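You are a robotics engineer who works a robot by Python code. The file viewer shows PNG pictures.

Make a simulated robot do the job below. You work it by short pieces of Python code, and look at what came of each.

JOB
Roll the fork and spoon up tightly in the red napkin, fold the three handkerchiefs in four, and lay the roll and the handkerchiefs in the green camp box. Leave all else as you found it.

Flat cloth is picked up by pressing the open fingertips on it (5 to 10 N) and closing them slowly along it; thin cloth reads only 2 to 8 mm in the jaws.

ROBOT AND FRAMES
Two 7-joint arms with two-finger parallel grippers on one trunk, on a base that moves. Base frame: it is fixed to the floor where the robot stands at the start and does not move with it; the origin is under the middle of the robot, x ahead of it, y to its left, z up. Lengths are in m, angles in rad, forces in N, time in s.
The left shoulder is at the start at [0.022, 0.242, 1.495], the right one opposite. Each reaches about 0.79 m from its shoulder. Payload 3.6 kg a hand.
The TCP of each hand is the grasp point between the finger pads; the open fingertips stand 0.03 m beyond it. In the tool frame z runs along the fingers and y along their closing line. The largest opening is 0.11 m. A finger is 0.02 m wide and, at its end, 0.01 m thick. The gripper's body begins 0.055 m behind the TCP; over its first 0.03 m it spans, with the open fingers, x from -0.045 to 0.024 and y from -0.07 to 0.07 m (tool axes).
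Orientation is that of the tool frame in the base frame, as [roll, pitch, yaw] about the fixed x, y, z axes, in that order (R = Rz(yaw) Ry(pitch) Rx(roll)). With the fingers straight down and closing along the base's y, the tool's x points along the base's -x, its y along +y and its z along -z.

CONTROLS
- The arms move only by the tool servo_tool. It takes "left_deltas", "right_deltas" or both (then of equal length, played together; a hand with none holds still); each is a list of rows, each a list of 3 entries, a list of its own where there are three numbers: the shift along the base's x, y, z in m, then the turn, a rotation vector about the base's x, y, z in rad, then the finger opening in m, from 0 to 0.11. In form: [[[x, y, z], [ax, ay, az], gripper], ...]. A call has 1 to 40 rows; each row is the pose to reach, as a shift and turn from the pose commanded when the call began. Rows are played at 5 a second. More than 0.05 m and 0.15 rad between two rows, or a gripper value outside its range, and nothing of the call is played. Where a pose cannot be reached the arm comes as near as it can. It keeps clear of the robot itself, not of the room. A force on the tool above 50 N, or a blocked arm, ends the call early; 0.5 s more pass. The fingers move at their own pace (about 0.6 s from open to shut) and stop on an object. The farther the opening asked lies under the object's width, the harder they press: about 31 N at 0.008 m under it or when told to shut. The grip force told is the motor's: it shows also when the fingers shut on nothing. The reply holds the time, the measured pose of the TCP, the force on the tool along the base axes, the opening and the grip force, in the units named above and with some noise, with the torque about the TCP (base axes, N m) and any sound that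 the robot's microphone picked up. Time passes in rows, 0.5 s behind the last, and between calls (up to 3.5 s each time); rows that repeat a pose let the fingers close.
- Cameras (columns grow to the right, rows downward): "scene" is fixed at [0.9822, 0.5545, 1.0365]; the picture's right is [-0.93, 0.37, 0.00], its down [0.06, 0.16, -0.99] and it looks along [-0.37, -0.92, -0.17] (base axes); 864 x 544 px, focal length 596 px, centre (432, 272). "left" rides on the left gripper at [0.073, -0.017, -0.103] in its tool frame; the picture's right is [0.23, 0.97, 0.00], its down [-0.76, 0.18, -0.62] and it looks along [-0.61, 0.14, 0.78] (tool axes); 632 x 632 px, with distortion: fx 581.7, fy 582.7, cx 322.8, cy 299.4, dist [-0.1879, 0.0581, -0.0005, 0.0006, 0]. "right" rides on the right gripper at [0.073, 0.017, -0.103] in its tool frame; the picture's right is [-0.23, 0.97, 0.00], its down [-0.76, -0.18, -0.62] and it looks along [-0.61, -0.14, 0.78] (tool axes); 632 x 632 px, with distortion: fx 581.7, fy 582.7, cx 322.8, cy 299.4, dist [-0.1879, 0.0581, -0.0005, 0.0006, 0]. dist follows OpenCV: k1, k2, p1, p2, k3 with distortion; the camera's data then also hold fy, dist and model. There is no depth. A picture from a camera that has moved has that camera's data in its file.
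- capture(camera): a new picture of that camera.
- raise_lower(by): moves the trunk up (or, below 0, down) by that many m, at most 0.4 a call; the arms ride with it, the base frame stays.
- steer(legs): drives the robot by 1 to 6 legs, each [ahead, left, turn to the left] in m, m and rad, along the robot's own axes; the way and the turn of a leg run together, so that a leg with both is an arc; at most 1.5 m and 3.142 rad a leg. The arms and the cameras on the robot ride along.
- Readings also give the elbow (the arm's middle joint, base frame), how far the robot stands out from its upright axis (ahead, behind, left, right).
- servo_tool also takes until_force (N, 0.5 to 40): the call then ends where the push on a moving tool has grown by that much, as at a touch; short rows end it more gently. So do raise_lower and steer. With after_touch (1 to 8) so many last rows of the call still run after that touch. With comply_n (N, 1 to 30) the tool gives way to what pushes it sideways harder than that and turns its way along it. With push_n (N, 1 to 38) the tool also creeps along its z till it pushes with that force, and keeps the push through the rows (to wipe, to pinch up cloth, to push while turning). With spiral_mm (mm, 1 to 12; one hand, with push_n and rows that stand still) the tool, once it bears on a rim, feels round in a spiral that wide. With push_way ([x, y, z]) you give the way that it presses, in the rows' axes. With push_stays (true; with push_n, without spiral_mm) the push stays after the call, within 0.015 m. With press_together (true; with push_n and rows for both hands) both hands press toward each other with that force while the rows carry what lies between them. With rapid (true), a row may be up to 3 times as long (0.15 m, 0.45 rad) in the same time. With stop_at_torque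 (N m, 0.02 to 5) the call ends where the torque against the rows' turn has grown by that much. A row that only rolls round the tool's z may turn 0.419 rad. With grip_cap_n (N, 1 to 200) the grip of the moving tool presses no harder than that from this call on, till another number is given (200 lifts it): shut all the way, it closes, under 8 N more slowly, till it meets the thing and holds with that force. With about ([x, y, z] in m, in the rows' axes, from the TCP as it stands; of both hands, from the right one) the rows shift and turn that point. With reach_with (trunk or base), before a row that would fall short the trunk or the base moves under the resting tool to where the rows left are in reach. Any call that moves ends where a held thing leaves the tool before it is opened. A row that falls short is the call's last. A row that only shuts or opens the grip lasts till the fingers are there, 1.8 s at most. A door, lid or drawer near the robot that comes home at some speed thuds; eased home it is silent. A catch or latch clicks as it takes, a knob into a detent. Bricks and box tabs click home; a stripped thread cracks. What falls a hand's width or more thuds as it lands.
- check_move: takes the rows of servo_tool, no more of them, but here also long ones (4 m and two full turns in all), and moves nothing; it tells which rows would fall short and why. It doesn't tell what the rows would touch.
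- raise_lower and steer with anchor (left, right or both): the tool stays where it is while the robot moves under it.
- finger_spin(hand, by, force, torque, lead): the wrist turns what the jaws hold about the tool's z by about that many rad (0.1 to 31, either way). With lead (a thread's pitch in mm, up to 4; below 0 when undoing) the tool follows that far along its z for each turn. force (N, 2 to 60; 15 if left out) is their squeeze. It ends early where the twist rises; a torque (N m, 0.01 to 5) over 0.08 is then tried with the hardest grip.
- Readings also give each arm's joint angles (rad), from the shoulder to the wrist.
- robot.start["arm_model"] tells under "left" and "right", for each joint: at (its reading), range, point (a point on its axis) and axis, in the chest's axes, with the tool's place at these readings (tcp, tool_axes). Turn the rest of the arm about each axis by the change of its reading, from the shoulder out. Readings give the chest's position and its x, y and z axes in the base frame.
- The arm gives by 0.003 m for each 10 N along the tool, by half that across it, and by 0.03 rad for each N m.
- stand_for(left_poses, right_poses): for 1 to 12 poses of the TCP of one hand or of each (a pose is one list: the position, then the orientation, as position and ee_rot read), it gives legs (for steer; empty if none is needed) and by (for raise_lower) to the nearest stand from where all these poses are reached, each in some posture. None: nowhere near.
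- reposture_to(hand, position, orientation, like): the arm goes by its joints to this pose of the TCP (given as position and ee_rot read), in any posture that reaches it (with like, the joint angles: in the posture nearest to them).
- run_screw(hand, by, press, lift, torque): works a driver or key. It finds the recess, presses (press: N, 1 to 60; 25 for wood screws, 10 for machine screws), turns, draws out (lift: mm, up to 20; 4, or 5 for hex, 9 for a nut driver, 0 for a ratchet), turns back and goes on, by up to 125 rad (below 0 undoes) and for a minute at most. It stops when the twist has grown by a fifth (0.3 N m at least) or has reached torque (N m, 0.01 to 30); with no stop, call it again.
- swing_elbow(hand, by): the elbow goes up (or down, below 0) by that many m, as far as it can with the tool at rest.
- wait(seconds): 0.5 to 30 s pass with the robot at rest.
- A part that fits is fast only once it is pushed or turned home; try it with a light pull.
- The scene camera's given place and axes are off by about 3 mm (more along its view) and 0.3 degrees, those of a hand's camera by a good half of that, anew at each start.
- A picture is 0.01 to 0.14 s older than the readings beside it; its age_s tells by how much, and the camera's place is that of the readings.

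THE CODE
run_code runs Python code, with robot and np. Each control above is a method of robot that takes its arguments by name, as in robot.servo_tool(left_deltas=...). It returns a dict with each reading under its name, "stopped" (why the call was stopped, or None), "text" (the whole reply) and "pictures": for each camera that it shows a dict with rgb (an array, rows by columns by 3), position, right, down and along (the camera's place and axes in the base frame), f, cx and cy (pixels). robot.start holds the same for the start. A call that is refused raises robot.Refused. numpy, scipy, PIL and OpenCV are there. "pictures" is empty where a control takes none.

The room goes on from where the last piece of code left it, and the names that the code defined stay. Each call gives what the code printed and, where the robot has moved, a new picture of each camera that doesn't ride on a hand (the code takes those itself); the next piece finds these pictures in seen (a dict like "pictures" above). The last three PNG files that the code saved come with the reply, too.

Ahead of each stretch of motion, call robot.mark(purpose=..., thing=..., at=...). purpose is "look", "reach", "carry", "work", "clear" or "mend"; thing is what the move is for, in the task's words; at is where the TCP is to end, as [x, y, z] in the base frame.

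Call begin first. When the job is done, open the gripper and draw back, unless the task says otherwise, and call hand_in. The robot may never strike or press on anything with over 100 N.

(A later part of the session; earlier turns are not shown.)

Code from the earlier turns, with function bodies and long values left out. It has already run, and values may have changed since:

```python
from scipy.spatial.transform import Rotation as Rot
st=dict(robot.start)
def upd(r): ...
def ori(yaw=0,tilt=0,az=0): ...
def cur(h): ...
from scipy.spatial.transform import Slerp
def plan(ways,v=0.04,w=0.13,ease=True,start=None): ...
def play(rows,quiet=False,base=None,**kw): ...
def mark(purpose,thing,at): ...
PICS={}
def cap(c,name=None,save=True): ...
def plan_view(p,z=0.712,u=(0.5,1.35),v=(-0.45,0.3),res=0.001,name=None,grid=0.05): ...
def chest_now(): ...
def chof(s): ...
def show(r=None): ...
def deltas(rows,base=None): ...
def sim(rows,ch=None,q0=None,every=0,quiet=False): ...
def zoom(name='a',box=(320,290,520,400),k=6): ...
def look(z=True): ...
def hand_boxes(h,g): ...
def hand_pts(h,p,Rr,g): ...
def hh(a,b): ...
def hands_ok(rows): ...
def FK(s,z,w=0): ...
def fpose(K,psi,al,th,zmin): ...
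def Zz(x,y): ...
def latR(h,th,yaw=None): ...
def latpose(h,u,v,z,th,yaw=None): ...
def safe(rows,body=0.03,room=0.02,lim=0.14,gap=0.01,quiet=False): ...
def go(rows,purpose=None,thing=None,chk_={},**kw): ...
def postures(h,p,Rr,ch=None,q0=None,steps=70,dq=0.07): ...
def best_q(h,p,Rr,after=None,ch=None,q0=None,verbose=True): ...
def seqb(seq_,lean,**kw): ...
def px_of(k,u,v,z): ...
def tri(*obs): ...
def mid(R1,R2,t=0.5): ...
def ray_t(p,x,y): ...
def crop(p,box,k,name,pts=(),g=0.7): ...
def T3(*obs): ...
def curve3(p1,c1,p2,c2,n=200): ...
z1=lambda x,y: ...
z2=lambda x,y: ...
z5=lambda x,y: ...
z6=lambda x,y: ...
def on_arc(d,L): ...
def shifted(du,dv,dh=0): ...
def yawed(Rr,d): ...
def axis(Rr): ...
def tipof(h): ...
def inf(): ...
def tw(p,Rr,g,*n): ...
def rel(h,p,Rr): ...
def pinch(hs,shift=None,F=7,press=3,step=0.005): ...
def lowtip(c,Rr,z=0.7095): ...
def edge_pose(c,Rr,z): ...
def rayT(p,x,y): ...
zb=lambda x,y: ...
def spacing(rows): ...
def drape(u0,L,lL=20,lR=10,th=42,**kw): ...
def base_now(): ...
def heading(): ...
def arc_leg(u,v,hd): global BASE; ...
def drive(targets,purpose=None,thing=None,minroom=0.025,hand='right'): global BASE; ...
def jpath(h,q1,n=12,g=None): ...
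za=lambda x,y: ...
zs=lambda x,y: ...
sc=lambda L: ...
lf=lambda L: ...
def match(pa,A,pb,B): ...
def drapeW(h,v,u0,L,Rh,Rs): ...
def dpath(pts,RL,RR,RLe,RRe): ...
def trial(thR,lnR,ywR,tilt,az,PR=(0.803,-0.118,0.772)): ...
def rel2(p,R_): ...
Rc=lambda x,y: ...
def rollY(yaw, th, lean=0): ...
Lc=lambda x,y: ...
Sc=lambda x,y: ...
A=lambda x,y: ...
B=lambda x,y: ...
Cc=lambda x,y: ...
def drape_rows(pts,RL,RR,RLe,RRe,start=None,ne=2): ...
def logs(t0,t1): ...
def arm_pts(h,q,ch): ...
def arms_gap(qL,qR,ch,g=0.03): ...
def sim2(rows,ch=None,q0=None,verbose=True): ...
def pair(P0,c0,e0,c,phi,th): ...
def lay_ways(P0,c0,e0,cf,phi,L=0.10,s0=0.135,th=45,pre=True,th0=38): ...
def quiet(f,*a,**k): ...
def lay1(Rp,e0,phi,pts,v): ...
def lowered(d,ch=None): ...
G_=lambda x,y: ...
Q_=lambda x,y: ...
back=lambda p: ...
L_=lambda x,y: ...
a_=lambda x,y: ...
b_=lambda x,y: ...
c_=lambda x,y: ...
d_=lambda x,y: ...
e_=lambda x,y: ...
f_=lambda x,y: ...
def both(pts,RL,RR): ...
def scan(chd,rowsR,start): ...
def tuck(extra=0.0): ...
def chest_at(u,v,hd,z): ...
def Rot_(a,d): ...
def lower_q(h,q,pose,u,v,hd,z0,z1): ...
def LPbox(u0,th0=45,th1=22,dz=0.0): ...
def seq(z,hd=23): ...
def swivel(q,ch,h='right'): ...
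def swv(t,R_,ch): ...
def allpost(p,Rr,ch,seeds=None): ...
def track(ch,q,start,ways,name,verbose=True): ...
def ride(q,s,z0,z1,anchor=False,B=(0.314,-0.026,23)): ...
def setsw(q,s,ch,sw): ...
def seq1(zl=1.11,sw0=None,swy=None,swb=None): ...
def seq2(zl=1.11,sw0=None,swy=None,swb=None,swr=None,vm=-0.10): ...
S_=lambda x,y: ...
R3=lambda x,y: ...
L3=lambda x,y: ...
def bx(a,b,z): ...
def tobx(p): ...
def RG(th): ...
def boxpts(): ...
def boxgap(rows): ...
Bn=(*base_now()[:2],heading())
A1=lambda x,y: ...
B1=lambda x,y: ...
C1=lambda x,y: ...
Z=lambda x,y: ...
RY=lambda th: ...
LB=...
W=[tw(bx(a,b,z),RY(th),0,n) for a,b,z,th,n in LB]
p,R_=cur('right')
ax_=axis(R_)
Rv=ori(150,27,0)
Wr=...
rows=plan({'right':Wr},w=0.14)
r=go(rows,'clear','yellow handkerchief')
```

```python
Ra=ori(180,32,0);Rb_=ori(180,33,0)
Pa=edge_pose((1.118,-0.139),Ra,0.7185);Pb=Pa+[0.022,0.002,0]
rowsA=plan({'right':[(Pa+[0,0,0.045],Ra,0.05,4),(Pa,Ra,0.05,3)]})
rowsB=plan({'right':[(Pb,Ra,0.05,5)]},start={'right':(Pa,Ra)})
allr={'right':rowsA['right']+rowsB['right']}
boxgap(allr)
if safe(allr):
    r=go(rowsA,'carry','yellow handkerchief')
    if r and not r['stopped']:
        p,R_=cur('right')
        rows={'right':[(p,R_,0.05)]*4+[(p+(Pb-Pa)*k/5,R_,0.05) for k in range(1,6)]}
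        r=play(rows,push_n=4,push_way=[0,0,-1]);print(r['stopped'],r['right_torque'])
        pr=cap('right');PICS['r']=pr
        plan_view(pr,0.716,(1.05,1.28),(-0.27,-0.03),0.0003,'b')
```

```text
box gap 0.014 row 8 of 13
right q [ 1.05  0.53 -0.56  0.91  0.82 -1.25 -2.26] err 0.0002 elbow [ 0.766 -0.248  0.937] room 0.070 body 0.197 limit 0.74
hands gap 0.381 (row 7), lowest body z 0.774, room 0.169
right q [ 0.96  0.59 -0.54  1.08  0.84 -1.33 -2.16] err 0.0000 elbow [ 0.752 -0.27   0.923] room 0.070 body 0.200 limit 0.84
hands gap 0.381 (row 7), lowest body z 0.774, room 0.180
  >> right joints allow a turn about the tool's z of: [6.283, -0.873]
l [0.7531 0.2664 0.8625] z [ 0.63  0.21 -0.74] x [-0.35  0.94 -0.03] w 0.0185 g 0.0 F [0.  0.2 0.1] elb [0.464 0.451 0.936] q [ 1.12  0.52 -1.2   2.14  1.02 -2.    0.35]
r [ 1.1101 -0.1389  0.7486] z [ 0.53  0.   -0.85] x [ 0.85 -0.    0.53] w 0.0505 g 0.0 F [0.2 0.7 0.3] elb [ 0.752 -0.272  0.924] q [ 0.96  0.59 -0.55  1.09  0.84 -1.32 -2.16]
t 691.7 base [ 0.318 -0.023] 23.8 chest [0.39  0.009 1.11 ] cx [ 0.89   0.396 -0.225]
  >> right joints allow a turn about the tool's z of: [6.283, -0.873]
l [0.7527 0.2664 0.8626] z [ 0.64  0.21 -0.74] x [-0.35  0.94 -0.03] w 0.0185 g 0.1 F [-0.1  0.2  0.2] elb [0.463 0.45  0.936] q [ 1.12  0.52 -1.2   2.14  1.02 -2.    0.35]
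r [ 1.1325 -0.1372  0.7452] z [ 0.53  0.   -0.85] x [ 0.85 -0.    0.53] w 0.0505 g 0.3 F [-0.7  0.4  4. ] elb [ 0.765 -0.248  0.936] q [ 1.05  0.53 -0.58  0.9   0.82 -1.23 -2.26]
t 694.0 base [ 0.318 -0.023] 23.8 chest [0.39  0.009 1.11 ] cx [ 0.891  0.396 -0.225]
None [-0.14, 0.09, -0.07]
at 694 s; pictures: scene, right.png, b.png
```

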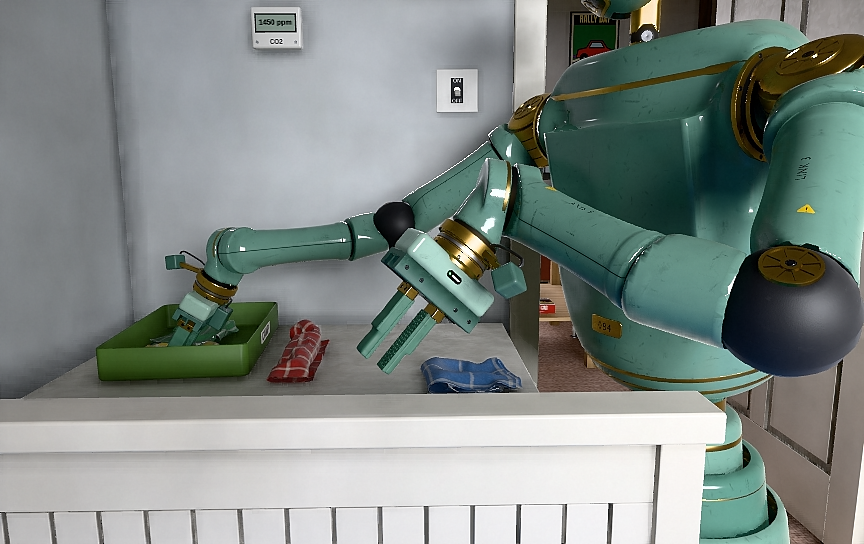

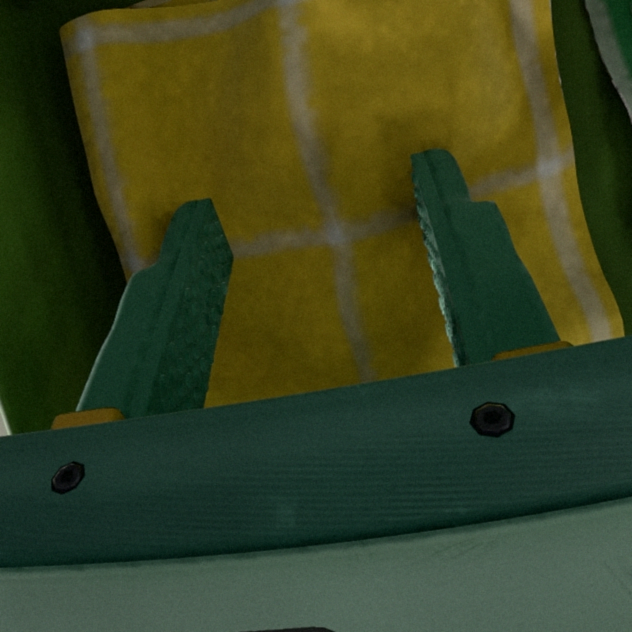

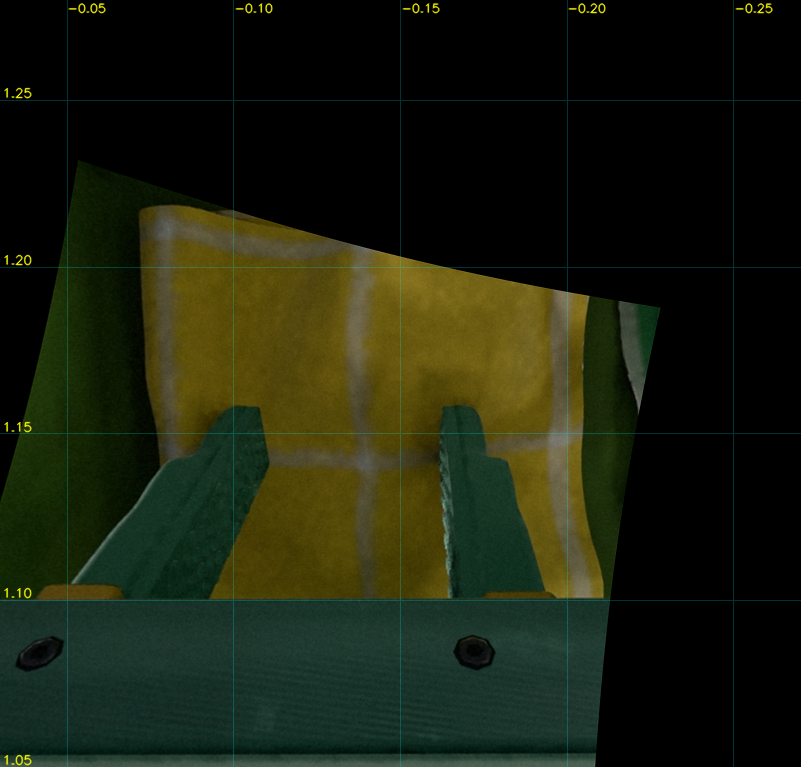

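```python
p,R_=cur('right')
rowsU=plan({'right':[(p+[-0.005,0,0.03],R_,0.05,2)]})
ch=chest_now();q=sim(rowsU,quiet=True)['right'];s=rowsU['right'][-1][:2]
qr,sr,chr_=ride(q,s,1.11,1.22,False,Bn)
Rb=yawed(rollY(90,3,0),8)
for sw in (None,30):
  for via in [((0.90,-0.07,0.82),ori(135,22,0)),((0.88,-0.03,0.80),ori(125,22,5))]:
    q=qr if sw is None else setsw(qr,sr,chr_,sw)
    q,s=track(chr_,q,sr,[tw(via[0],via[1],0.05),tw((0.715,-0.043,0.775),yawed(rollY(90,8,0),8),0.045)],'bapp')
    q,s=track(chr_,q,s,[tw((0.708,-0.045,0.711),Rb,0.045)],'bdown')
    q,s=track(chr_,q,s,[tw((0.69,-0.047,0.76),yawed(rollY(90,8,0),8),0),tw((0.70,-0.047,0.83),yawed(rollY(90,25,0),8),0),tw((0.85,-0.07,0.88),yawed(rollY(90,42,0),6),0),tw((1.06,-0.13,0.90),yawed(rollY(90,45,0),4),0)],'blift')
    q,s,c2=ride(q,s,1.22,1.11,True,Bn)
    q,s=track(c2,q,s,[tw(bx(a,0.0,z+0.008),RY(th),0,n) for a,b,z,th,n in LB[1:]],'blay');print()
```

```text
trunk    1.22 [ 1.1   0.46 -0.6   0.7   0.83 -1.2  -2.34] [ 0.754 -0.231  1.078] sw 45 0.0002 0.087 0.19
  bapp     13 [ 0.02  0.04 -0.27  2.09  0.83 -2.37 -0.15] [ 0.473 -0.224  0.905] sw 1 [0.0001, 0.071, 0.055, 0.43] hand 0.207
  bdown    2 [ 0.04  0.13 -0.32  1.88  0.79 -2.12 -0.22] [ 0.487 -0.245  0.906] sw 8 [0.0, 0.087, 0.067, 0.49] hand 0.227
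  blift    15 [ 0.6   0.56 -0.3   1.56  0.63 -1.44 -0.54] [ 0.674 -0.303  0.992] sw 39 [0.0, 0.03, 0.06, 0.12] hand 0.174
  trunk    1.11 [ 0.76  0.59 -0.16  1.86  0.92 -1.92 -0.41] [ 0.719 -0.295  0.895] sw 34 0.0 0.044 0.183
  blay     20 [ 0.51  0.7  -0.11  1.52  0.69 -1.17 -0.78] [ 0.674 -0.348  0.884] sw 45 [0.0002, 0.0, 0.201, 0.82] hand 0.081

  bapp     13 [ 0.   -0.03 -0.22  2.09  0.75 -2.36 -0.24] [ 0.46  -0.207  0.905] sw -4 [0.0001, 0.1, 0.036, 0.37] hand 0.204
  bdown    2 [ 0.01  0.06 -0.26  1.88  0.73 -2.13 -0.29] [ 0.474 -0.23   0.905] sw 2 [0.0, 0.102, 0.049, 0.42] hand 0.227
  blift    15 [ 0.58  0.51 -0.23  1.56  0.6  -1.46 -0.59] [ 0.669 -0.292  0.984] sw 34 [0.0, 0.042, 0.044, 0.12] hand 0.174
  trunk    1.11 [ 0.75  0.52 -0.09  1.86  0.88 -1.95 -0.47] [ 0.715 -0.278  0.885] sw 28 0.0 0.056 0.176
  blay     20 [ 0.51  0.65 -0.05  1.52  0.68 -1.19 -0.83] [ 0.67  -0.337  0.874] sw 41 [0.0002, 0.011, 0.195, 0.82] hand 0.081

  swing    [ 1.05  0.39 -0.34  0.7   0.64 -1.24 -2.43] [ 0.748 -0.216  1.066] sw 30
  bapp     13 [-0.04 -0.36 -0.01  2.09  0.38 -2.2  -0.71] [ 0.413 -0.123  0.925] sw -27 [0.0, 0.116, -0.058, 0.04] hand 0.207
  bdown    2 [-0.03 -0.28  0.01  1.88  0.4  -2.05 -0.7 ] [ 0.425 -0.145  0.917] sw -23 [0.0, 0.122, -0.045, 0.08] hand 0.227
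  blift    15 [ 0.56  0.22  0.09  1.56  0.43 -1.49 -0.91] [ 0.645 -0.22   0.956] sw 10 [0.0, 0.122, -0.054, 0.07] hand 0.174
  trunk    1.11 [ 0.78  0.14  0.21  1.86  0.61 -2.01 -0.84] [ 0.696 -0.176  0.858] sw 1 0.0 0.081 0.132
  blay     20 [ 0.54  0.37  0.25  1.52  0.58 -1.3  -1.13] [ 0.66  -0.267  0.84 ] sw 16 [0.0002, 0.063, 0.157, 0.64] hand 0.081

  swing    [ 1.05  0.39 -0.34  0.7   0.64 -1.24 -2.43] [ 0.748 -0.216  1.066] sw 30
  bapp     13 [-0.04 -0.39  0.01  2.09  0.35 -2.18 -0.74] [ 0.411 -0.117  0.928] sw -29 [0.0, 0.122, -0.064, 0.01] hand 0.204
  bdown    2 [-0.03 -0.31  0.03  1.88  0.37 -2.03 -0.74] [ 0.422 -0.139  0.919] sw -25 [0.0, 0.122, -0.052, 0.06] hand 0.227
  blift    15 [ 0.56  0.2   0.12  1.56  0.41 -1.49 -0.93] [ 0.643 -0.214  0.955] sw 8 [0.0, 0.122, -0.061, 0.04] hand 0.174
  trunk    1.11 [ 0.78  0.12  0.24  1.86  0.59 -2.01 -0.87] [ 0.695 -0.168  0.858] sw -1 0.0 0.081 0.129
  blay     20 [ 0.55  0.35  0.28  1.52  0.57 -1.3  -1.15] [ 0.66  -0.261  0.839] sw 14 [0.0002, 0.062, 0.154, 0.62] hand 0.081
at 694 s; pictures: none, as the robot has not moved
```

```python
r=go(rowsU,'clear','yellow handkerchief')
mark('reach','blue handkerchief',cur('right')[0]+[0,0,0.11])
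r=upd(robot.raise_lower(by=0.11,anchor='left'));print(r['stopped']);show(r)
pr=cap('right');PICS['r']=pr;PICS['yc_r']=pr
plan_view(pr,0.716,(1.0,1.28),(-0.32,-0.02),0.0003,'b')
ch=chest_now();q0=np.array(st['right_joint angles']);s0=cur('right')
for via in [((0.90,-0.11,0.82),ori(135,22,0)),((0.90,-0.10,0.80),ori(115,15,0)),((0.88,-0.10,0.80),ori(150,18,0)),((0.86,-0.10,0.80),ori(160,12,0))]:
    q,s=track(ch,q0,s0,[tw(via[0],via[1],0.05),tw((0.715,-0.045,0.775),yawed(rollY(90,6,-3),8),0.045)],'bapp')
    q,s=track(ch,q,s,[tw((0.708,-0.045,0.711),Rb,0.045)],'bdown')
```

```text
right q [ 1.04  0.57 -0.55  1.02  0.87 -1.35 -2.2 ] err 0.0000 elbow [ 0.764 -0.26   0.939] room 0.088 body 0.199 limit 0.78
hands gap 0.390 (row 1), lowest body z 0.784, room 0.172
  >> right joints allow a turn about the tool's z of: [6.283, -0.873]
l [0.7531 0.2664 0.8625] z [ 0.63  0.21 -0.74] x [-0.35  0.94 -0.03] w 0.0185 g 0.0 F [ 0.2  0.2 -0.1] elb [0.463 0.452 0.936] q [ 1.12  0.52 -1.2   2.14  1.02 -2.    0.35]
r [ 1.1276 -0.1367  0.7734] z [ 0.53  0.   -0.85] x [ 0.85 -0.    0.53] w 0.0505 g 0.1 F [0.5 0.5 0.1] elb [ 0.764 -0.261  0.938] q [ 1.04  0.57 -0.55  1.02  0.87 -1.35 -2.2 ]
t 694.7 base [ 0.318 -0.023] 23.8 chest [0.39  0.009 1.11 ] cx [ 0.89   0.396 -0.225]
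None
l [0.7533 0.2663 0.8617] z [ 0.63  0.21 -0.74] x [-0.35  0.94 -0.03] w 0.0185 g 0.1 F [0.  0.  0.1] elb [0.422 0.424 1.029] q [ 0.96  0.5  -1.38  1.81  0.66 -1.52  0.2 ]
r [ 1.1282 -0.1371  0.8823] z [ 0.53  0.   -0.85] x [ 0.85 -0.    0.53] w 0.0505 g 0.1 F [0.1 0.8 0.1] elb [ 0.753 -0.226  1.081] q [ 1.12  0.45 -0.61  0.65  0.83 -1.17 -2.36]
t 697.1 base [ 0.318 -0.023] 23.8 chest [ 0.356 -0.007  1.22 ] cx [ 0.907  0.403 -0.12 ]
  bapp     13 [ 0.08  0.08 -0.32  2.05  0.94 -2.49  0.  ] [ 0.491 -0.227  0.905] sw 4 [0.0001, 0.034, 0.065, 0.37] hand 0.205
  bdown    2 [ 0.08  0.22 -0.41  1.87  0.87 -2.11 -0.12] [ 0.507 -0.264  0.909] sw 15 [0.0, 0.068, 0.084, 0.55] hand 0.225
  bapp     14 [ 0.08  0.08 -0.32  2.05  0.94 -2.49  0.  ] [ 0.492 -0.228  0.905] sw 5 [0.0, 0.07, 0.066, 0.37] hand 0.190
  bdown    2 [ 0.08  0.22 -0.41  1.87  0.87 -2.11 -0.12] [ 0.507 -0.265  0.91 ] sw 15 [0.0, 0.067, 0.084, 0.55] hand 0.225
  bapp     15 [ 0.08  0.08 -0.32  2.05  0.94 -2.5   0.01] [ 0.492 -0.228  0.905] sw 5 [0.0001, 0.031, 0.066, 0.37] hand 0.209
  bdown    2 [ 0.08  0.22 -0.41  1.87  0.87 -2.11 -0.12] [ 0.508 -0.265  0.91 ] sw 15 [0.0, 0.067, 0.084, 0.55] hand 0.225
  bapp     17 [ 0.13  0.2  -0.42  2.05  1.06 -2.49  0.14] [ 0.518 -0.253  0.91 ] sw 13 [0.0001, 0.026, 0.092, 0.37] hand 0.209
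  bdown    2 [ 0.12  0.3  -0.5   1.87  0.94 -2.08 -0.03] [ 0.528 -0.282  0.916] sw 22 [0.0001, 0.05, 0.105, 0.55] hand 0.225
at 697 s; pictures: scene, right.png, b.png
```

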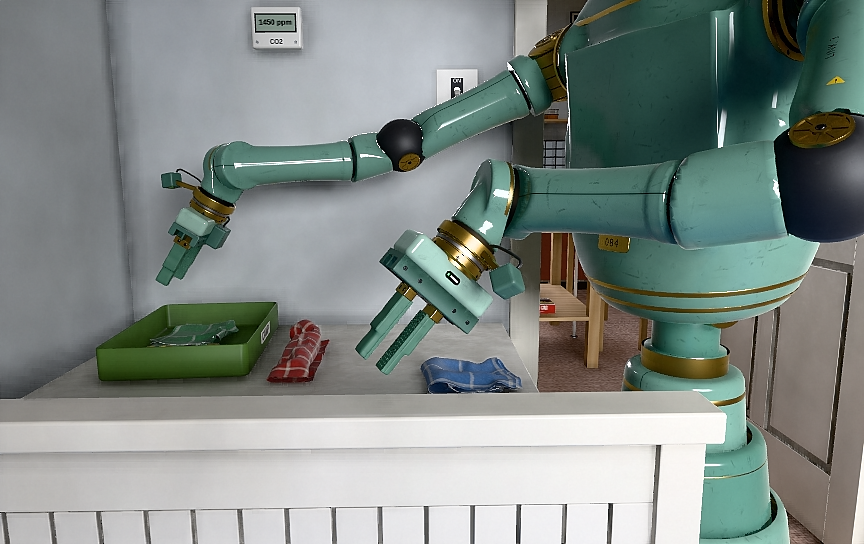

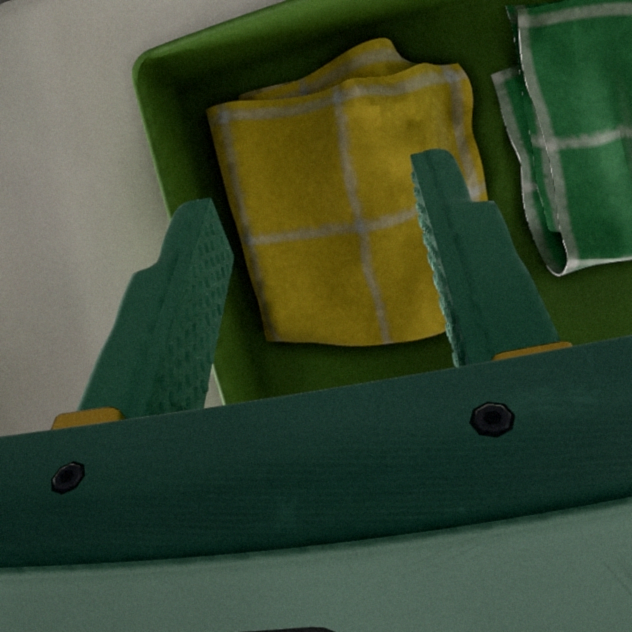

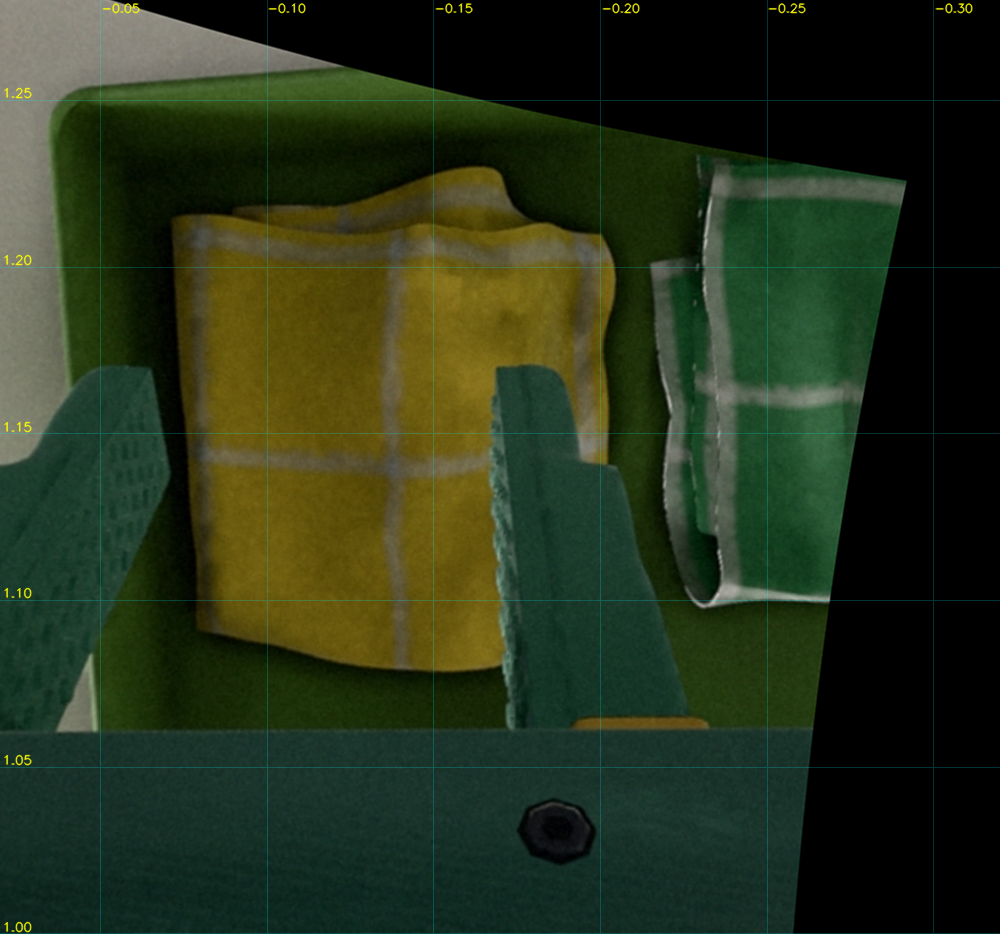

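```python
rows=plan({'right':[tw((0.90,-0.10,0.805),ori(115,15,0),0.05),tw((0.713,-0.047,0.765),yawed(rollY(90,6,-3),8),0.046)]})
boxgap(rows);sim2(rows);sim(rows,every=2)
print(robot.check_move(**deltas(rows))['text'])
```

```text
box gap 0.061 row 4 of 14
arms gap 0.172 (row 13)
    0 [ 1.03  0.48 -0.58  0.82  0.83 -1.3  -2.13] 0.0001 [ 0.744 -0.242  1.064] 0.106 0.19
    2 [ 0.88  0.51 -0.5   1.09  0.87 -1.54 -1.72] 0.0 [ 0.722 -0.262  1.034] 0.086 0.188
    4 [ 0.74  0.5  -0.41  1.32  0.92 -1.75 -1.33] 0.0 [ 0.696 -0.273  1.005] 0.075 0.18
    6 [ 0.59  0.46 -0.33  1.52  0.97 -1.94 -0.96] 0.0 [ 0.664 -0.277  0.977] 0.071 0.167
    8 [ 0.43  0.39 -0.25  1.71  1.01 -2.1  -0.61] 0.0 [ 0.623 -0.275  0.949] 0.073 0.148
    10 [ 0.29  0.3  -0.26  1.86  1.02 -2.27 -0.35] 0.0 [ 0.579 -0.264  0.927] 0.076 0.123
    12 [ 0.15  0.17 -0.3   1.99  0.97 -2.4  -0.11] 0.0 [ 0.523 -0.246  0.91 ] 0.086 0.09
right q [ 0.07  0.11 -0.34  2.03  0.91 -2.43 -0.02] err 0.0001 elbow [ 0.493 -0.237  0.905] room 0.071 body 0.073 limit 0.44
every row is in reach
at 697 s; pictures: scene
```

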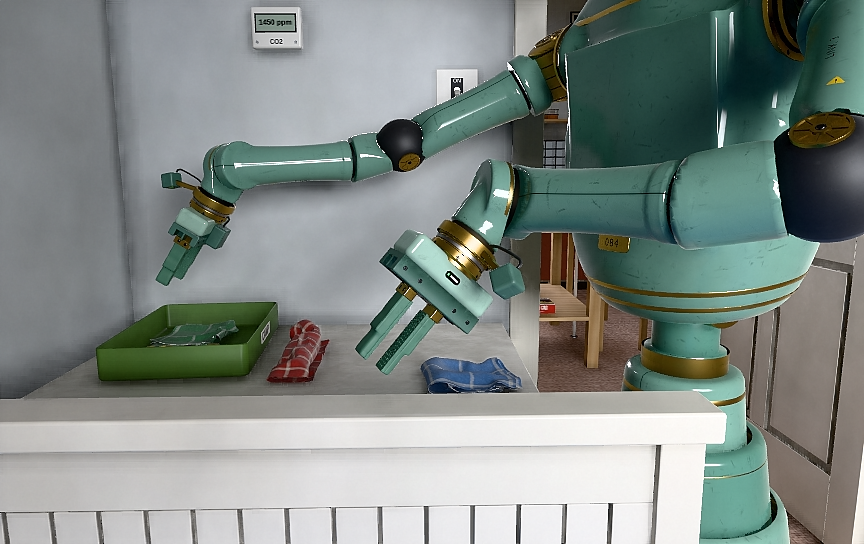

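```python
r=go(rows,'reach','blue handkerchief')
print(r['stopped']);pr=cap('right');PICS['r']=pr;PICS['bv_r']=pr
plan_view(pr,0.722,(0.55,0.8),(-0.15,0.1),0.0003,'b')
zoom('a',(400,300,540,400),7)
```

```text
right q [ 0.07  0.11 -0.34  2.03  0.91 -2.43 -0.02] err 0.0001 elbow [ 0.493 -0.237  0.905] room 0.071 body 0.073 limit 0.44
hands gap 0.185 (row 13), lowest body z 0.840, room 0.190
  >> right joints allow a turn about the tool's z of: [0.524, -3.491]
l [0.7534 0.2663 0.8627] z [ 0.64  0.21 -0.74] x [-0.35  0.94 -0.03] w 0.0185 g 0.1 F [0.1 0.3 0.2] elb [0.422 0.424 1.03 ] q [ 0.96  0.5  -1.38  1.81  0.66 -1.52  0.2 ]
r [ 0.7091 -0.0462  0.7965] z [ 0.11 -0.04 -0.99] x [ 0.13 -0.99  0.05] w 0.0474 g 0.1 F [-0.1  0.1  0.2] elb [ 0.488 -0.233  0.905] q [ 0.06  0.09 -0.33  2.04  0.89 -2.44 -0.03]
t 700.4 base [ 0.318 -0.023] 23.8 chest [ 0.355 -0.007  1.22 ] cx [ 0.907  0.403 -0.12 ]
None
at 700 s; pictures: scene, right.png, b.png, a.png
```

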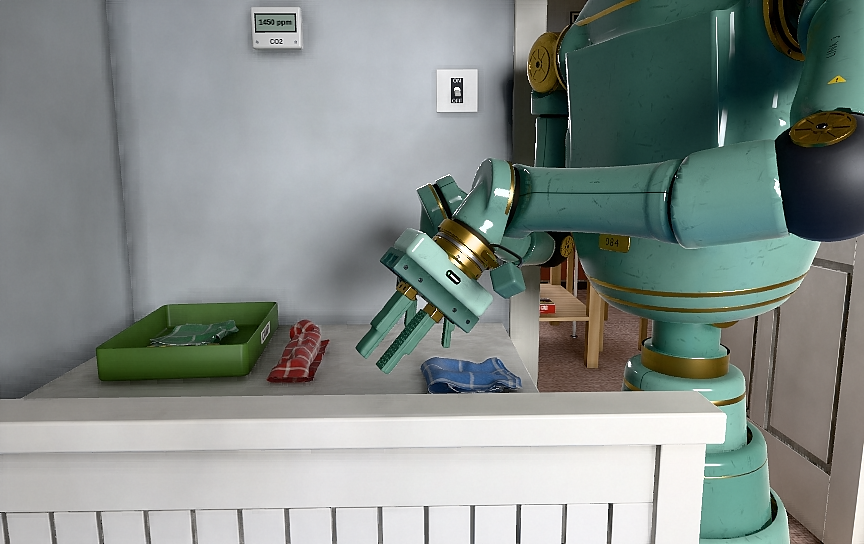

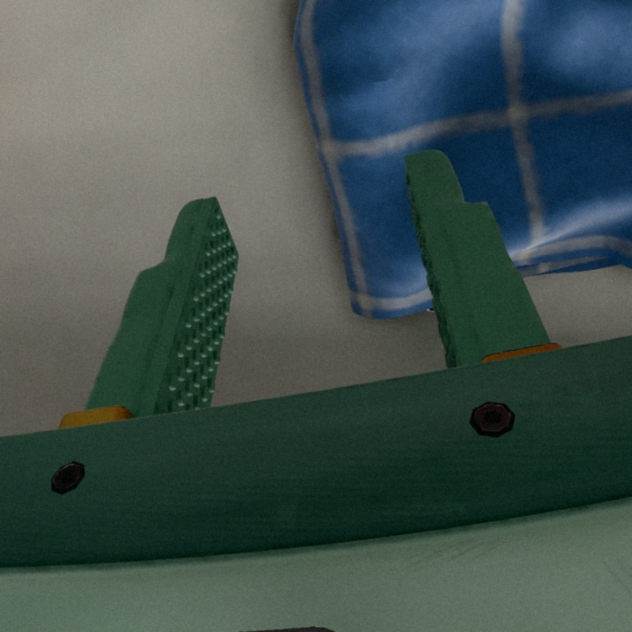

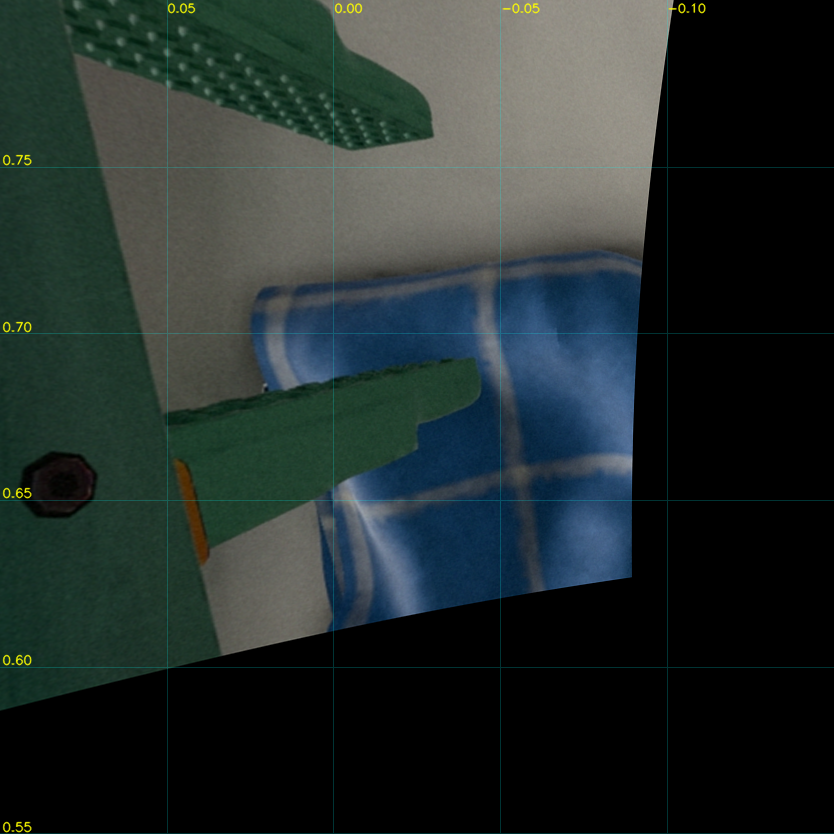

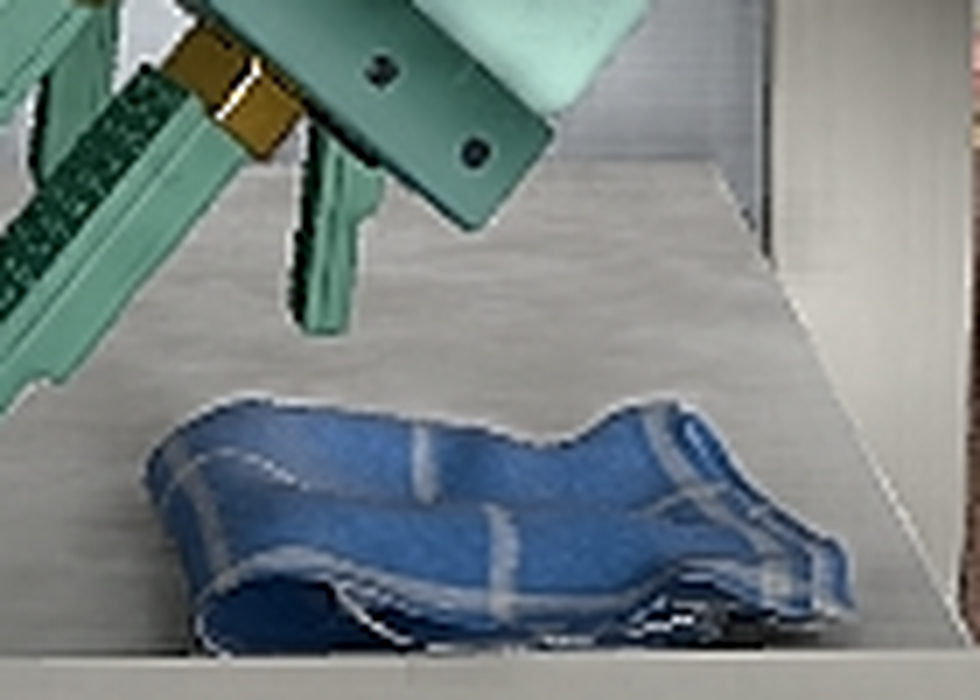

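```python
Rb=yawed(rollY(90,-4,0),7.5)
rows=plan({'right':[tw((0.7085,-0.045,0.738),yawed(rollY(90,0,-1),7.5),0.045,2),tw((0.707,-0.045,0.7148),Rb,0.045,3)]})
sim(rows,every=1)
r=go(rows,'reach','blue handkerchief')
if r:
    print(r['stopped']);pr=cap('right');PICS['r']=pr
    zoom('a',(400,320,540,400),7)
```

```text
0 [ 0.08  0.1  -0.32  1.97  0.92 -2.39 -0.05] 0.0 [ 0.492 -0.233  0.906] 0.099 0.07
    1 [ 0.09  0.1  -0.3   1.91  0.96 -2.37 -0.07] 0.0 [ 0.496 -0.232  0.906] 0.1 0.071
    2 [ 0.1   0.1  -0.3   1.87  0.96 -2.33 -0.09] 0.0 [ 0.5   -0.233  0.906] 0.099 0.074
    3 [ 0.1   0.11 -0.29  1.84  0.97 -2.31 -0.11] 0.0 [ 0.502 -0.234  0.907] 0.098 0.075
    4 [ 0.11  0.11 -0.29  1.81  0.99 -2.3  -0.12] 0.0002 [ 0.505 -0.233  0.907] 0.099 0.076
right q [ 0.11  0.11 -0.29  1.81  0.99 -2.3  -0.12] err 0.0002 elbow [ 0.505 -0.233  0.907] room 0.098 body 0.070 limit 0.47
right q [ 0.11  0.11 -0.29  1.81  0.99 -2.3  -0.12] err 0.0002 elbow [ 0.505 -0.233  0.907] room 0.098 body 0.070 limit 0.47
hands gap 0.189 (row 0), lowest body z 0.795, room 0.223
  >> right joints allow a turn about the tool's z of: [0.698, -3.142]
l [0.7533 0.2664 0.8627] z [ 0.64  0.21 -0.74] x [-0.35  0.94 -0.03] w 0.0185 g 0.2 F [-0.   0.1 -0.2] elb [0.422 0.425 1.03 ] q [ 0.96  0.5  -1.38  1.81  0.66 -1.52  0.2 ]
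r [ 0.7093 -0.0444  0.7445] z [-0.07 -0.   -1.  ] x [ 0.13 -0.99 -0.  ] w 0.0445 g 0.1 F [-0.4 -0.   0.3] elb [ 0.504 -0.232  0.907] q [ 0.11  0.1  -0.28  1.8   0.99 -2.3  -0.13]
t 701.8 base [ 0.318 -0.023] 23.8 chest [ 0.355 -0.007  1.22 ] cx [ 0.907  0.403 -0.12 ]
None
at 702 s; pictures: scene, right.png, a.png
```

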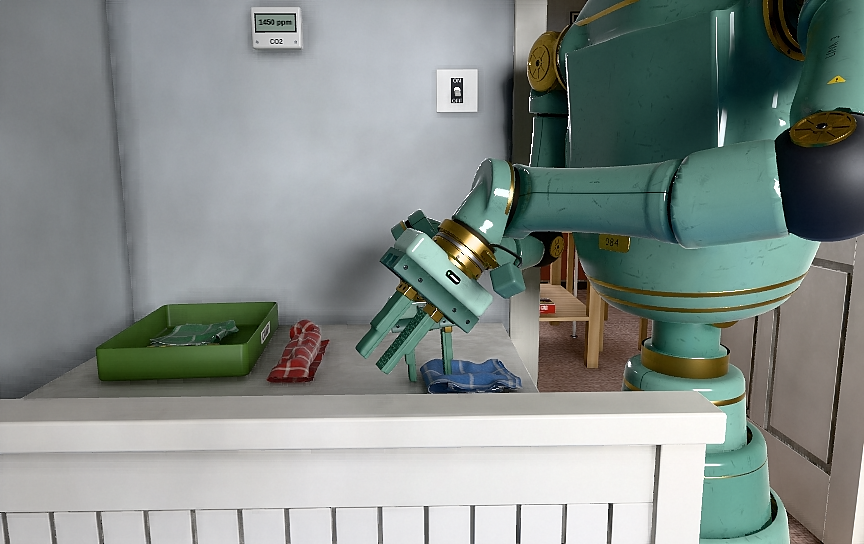

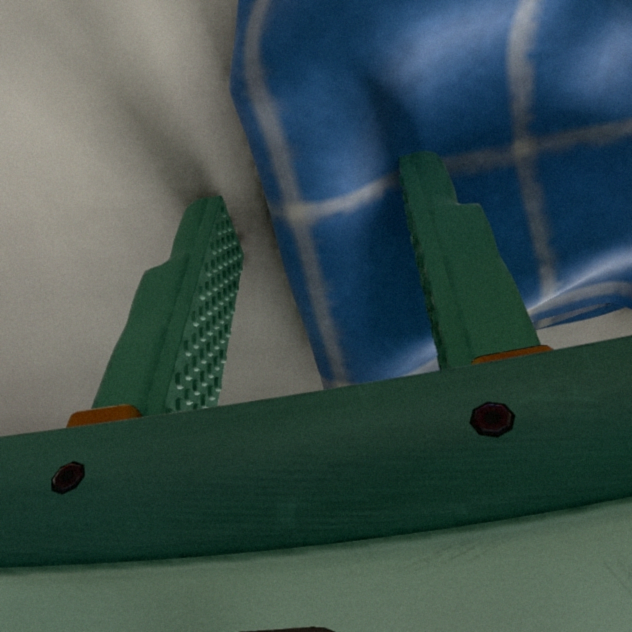

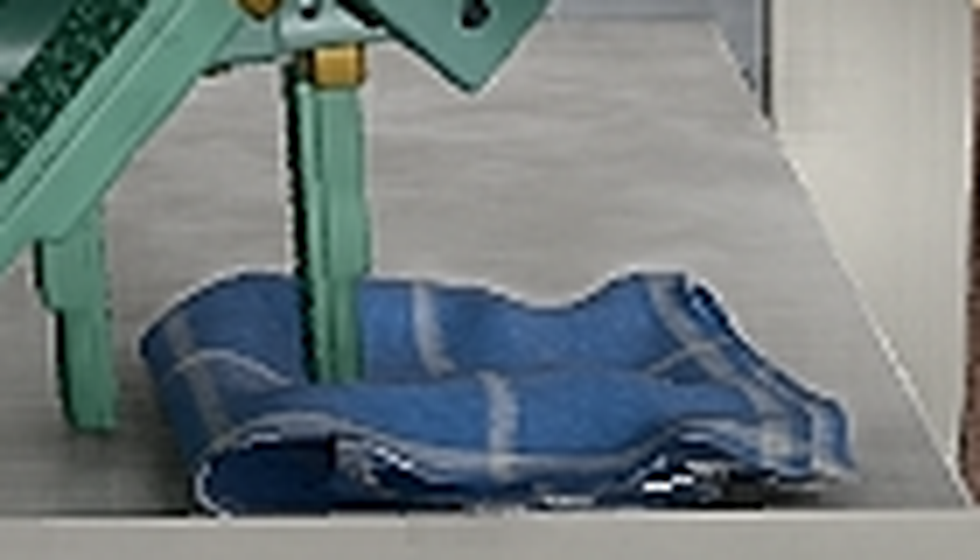

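```python
p,R_=cur('right');fb=np.array([np.cos(np.radians(7.5)),np.sin(np.radians(7.5)),0])
rr=[(p-fb*0.0015*k+[0,0,-0.0008],R_,g) for k,g in zip(range(1,5),(0.037,0.029,0.021,0.013))]+[(p-fb*0.006+[0,0,-0.0008],R_,0.0)]
r=go({'right':rr},'reach','blue handkerchief')
print(r['stopped']);pr=cap('right');PICS['r']=pr
zoom('a',(400,320,540,400),7)
```

```text
right q [ 0.1   0.11 -0.29  1.82  0.98 -2.3  -0.12] err 0.0000 elbow [ 0.5   -0.234  0.906] room 0.098 body 0.074 limit 0.51
hands gap 0.202 (row 3), lowest body z 0.793, room 0.223
  >> right joints allow a turn about the tool's z of: [0.698, -3.142]
l [0.7528 0.2664 0.8628] z [ 0.64  0.21 -0.74] x [-0.35  0.94 -0.03] w 0.0185 g 0.0 F [-0.1  0.3 -0.1] elb [0.422 0.425 1.03 ] q [ 0.96  0.5  -1.38  1.81  0.66 -1.52  0.2 ]
r [ 0.703  -0.0446  0.7459] z [-0.08 -0.   -1.  ] x [ 0.13 -0.99 -0.01] w 0.0022 g 31.4 F [-2.   0.2  7.7] elb [ 0.499 -0.233  0.906] q [ 0.1   0.1  -0.28  1.83  0.99 -2.31 -0.12]
t 703.6 base [ 0.318 -0.023] 23.8 chest [ 0.355 -0.007  1.22 ] cx [ 0.907  0.403 -0.119]
None
at 704 s; pictures: scene, right.png, a.png
```

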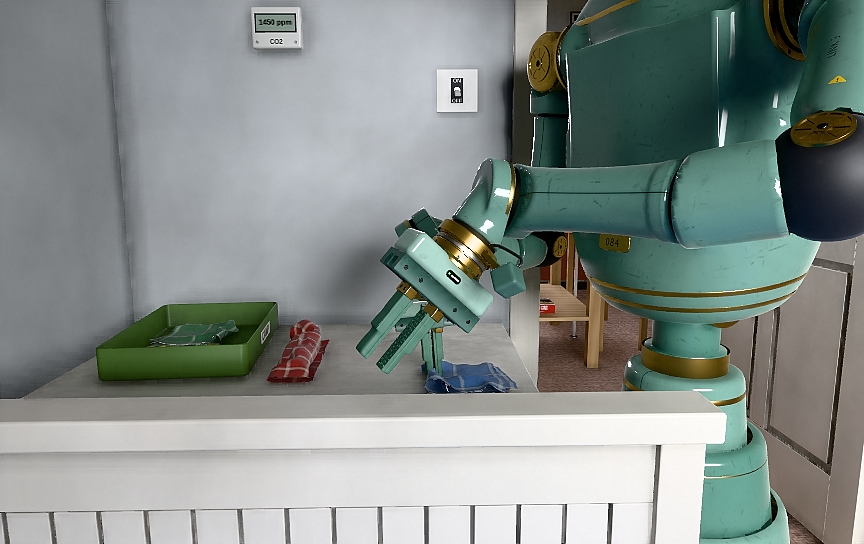

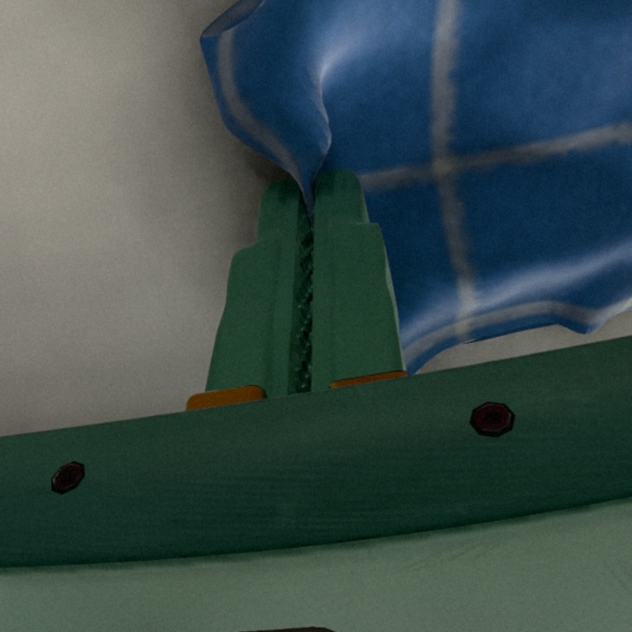

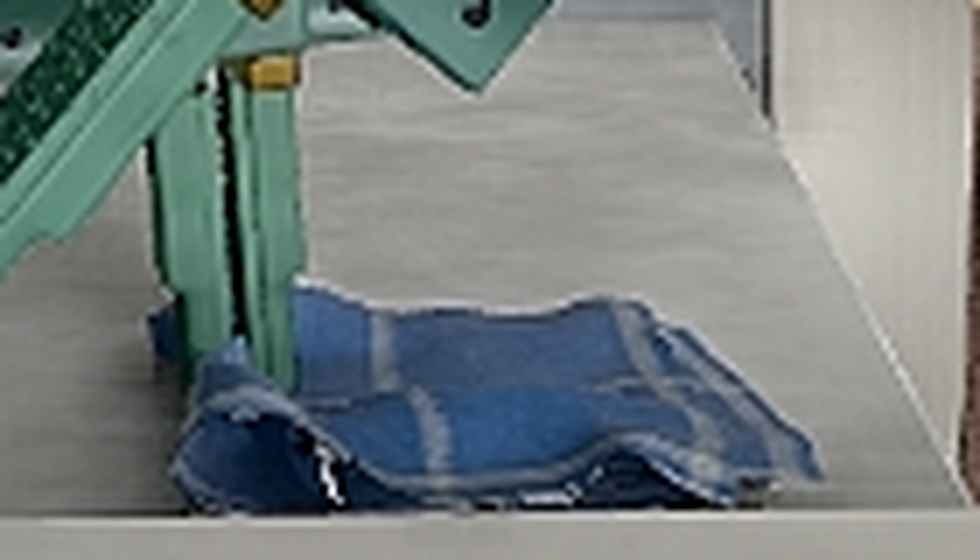

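```python
PICS['bg_r']=pr;PICS['bg_s']=PICS['sz']
t=tipof('right')
rows=plan({'right':[tw(t-0.004*fb+[0,0,0.045],yawed(rollY(90,4,0),7.5),0,4)]})
r=go(rows,'carry','blue handkerchief')
print(r['stopped']);pr=cap('right');PICS['r']=pr
zoom('a',(400,320,540,400),7)
```

```text
right q [ 0.03  0.1  -0.31  2.05  0.93 -2.4  -0.04] err 0.0000 elbow [ 0.478 -0.239  0.905] room 0.093 body 0.067 limit 0.46
hands gap 0.193 (row 3), lowest body z 0.809, room 0.224
  >> right joints allow a turn about the tool's z of: [0.524, -3.491]
l [0.7533 0.2665 0.8628] z [ 0.64  0.21 -0.74] x [-0.35  0.94 -0.03] w 0.0185 g 0.1 F [-0.2 -0.1 -0.1] elb [0.422 0.425 1.03 ] q [ 0.96  0.5  -1.38  1.81  0.66 -1.52  0.2 ]
r [ 0.6944 -0.0463  0.7886] z [ 0.07  0.01 -1.  ] x [ 0.13 -0.99  0.  ] w 0.0022 g 31.0 F [-0.3 -0.1  0.2] elb [ 0.477 -0.24   0.905] q [ 0.02  0.1  -0.32  2.05  0.92 -2.39 -0.05]
t 704.8 base [ 0.318 -0.023] 23.8 chest [ 0.355 -0.007  1.22 ] cx [ 0.907  0.403 -0.12 ]
None
at 705 s; pictures: scene, right.png, a.png
```

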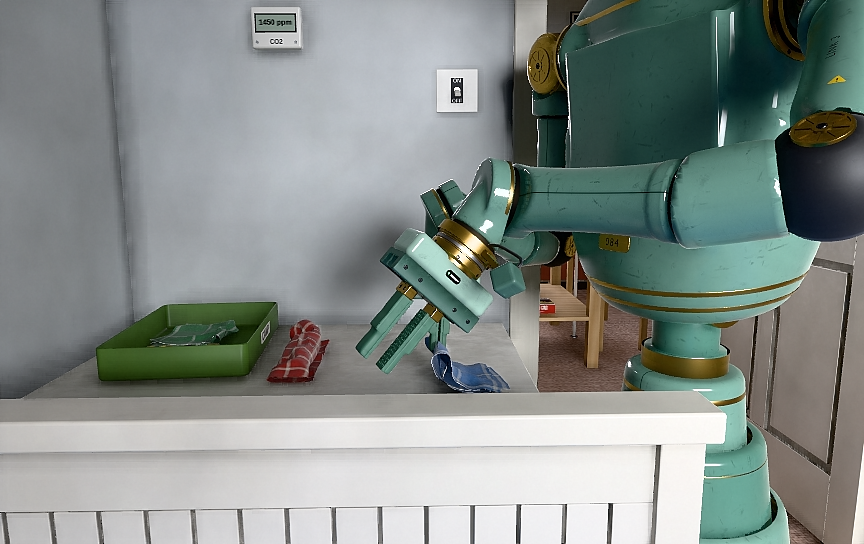

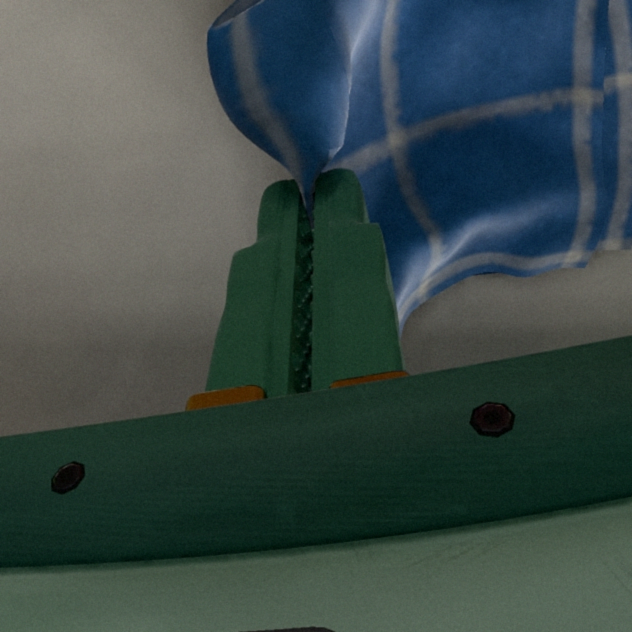

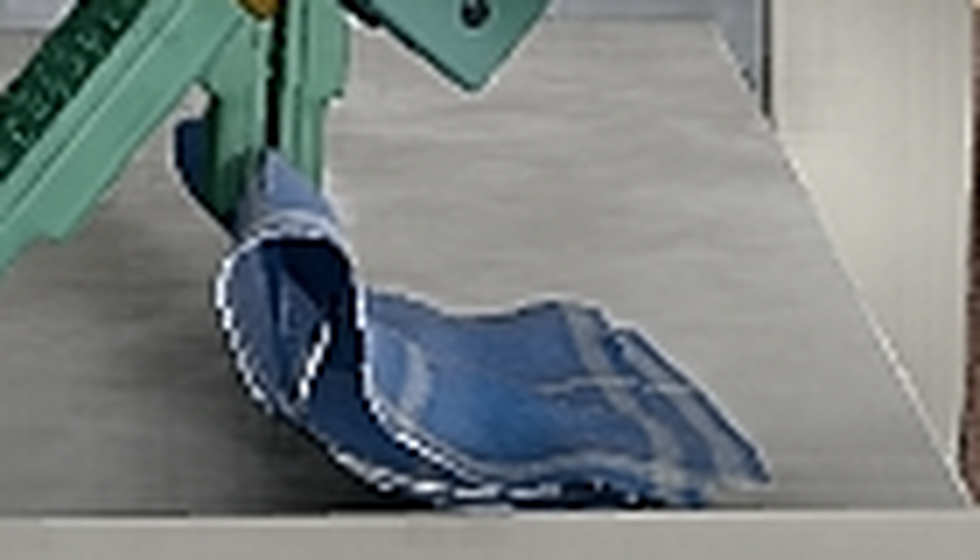

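```python
RB=lambda th,y=7.5:yawed(rollY(90,th,0),y)
Wb=[tw((0.692,-0.048,0.80),RB(15),0,3),tw((0.715,-0.05,0.845),RB(28),0,3),tw((0.79,-0.055,0.88),RB(38,6),0,3),tw((0.93,-0.07,0.9),RB(45,4),0,4)]
rows=plan({'right':Wb});sim(rows,every=1);sim2(rows)
print(robot.check_move(**deltas(rows))['text'])
```

```text
0 [-0.01  0.12 -0.35  2.13  0.87 -2.37 -0.04] 0.0 [ 0.47  -0.249  0.906] 0.083 0.07
    1 [-0.03  0.14 -0.38  2.2   0.82 -2.35 -0.02] 0.0 [ 0.465 -0.257  0.907] 0.075 0.071
    2 [-0.05  0.16 -0.41  2.26  0.77 -2.34 -0.01] 0.0 [ 0.464 -0.263  0.908] 0.069 0.07
    3 [-0.05  0.19 -0.45  2.31  0.7  -2.31 -0.01] 0.0 [ 0.465 -0.272  0.909] 0.06 0.072
    4 [-0.04  0.22 -0.48  2.36  0.64 -2.29  0.  ] 0.0 [ 0.471 -0.279  0.91 ] 0.053 0.076
    5 [-0.03  0.25 -0.5   2.39  0.59 -2.25  0.  ] 0.0 [ 0.479 -0.286  0.912] 0.046 0.08
    6 [ 0.    0.27 -0.5   2.39  0.57 -2.24 -0.  ] 0.0 [ 0.49  -0.288  0.913] 0.044 0.088
    7 [ 0.06  0.3  -0.48  2.38  0.56 -2.2  -0.02] 0.0 [ 0.51  -0.289  0.915] 0.043 0.104
    8 [ 0.11  0.34 -0.46  2.34  0.55 -2.13 -0.03] 0.0 [ 0.531 -0.294  0.92 ] 0.038 0.119
    9 [ 0.18  0.37 -0.43  2.28  0.57 -2.08 -0.06] 0.0 [ 0.552 -0.295  0.925] 0.039 0.128
    10 [ 0.24  0.41 -0.41  2.21  0.58 -2.02 -0.09] 0.0 [ 0.574 -0.298  0.933] 0.043 0.138
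    11 [ 0.31  0.45 -0.4   2.12  0.58 -1.92 -0.13] 0.0 [ 0.596 -0.3    0.942] 0.048 0.148
    12 [ 0.39  0.48 -0.4   2.01  0.56 -1.81 -0.18] 0.0 [ 0.618 -0.302  0.954] 0.046 0.158
right q [ 0.39  0.48 -0.4   2.01  0.56 -1.81 -0.18] err 0.0000 elbow [ 0.618 -0.302  0.954] room 0.038 body 0.070 limit 0.12
arms gap 0.179 (row 0)
every row is in reach
at 705 s; pictures: scene
```

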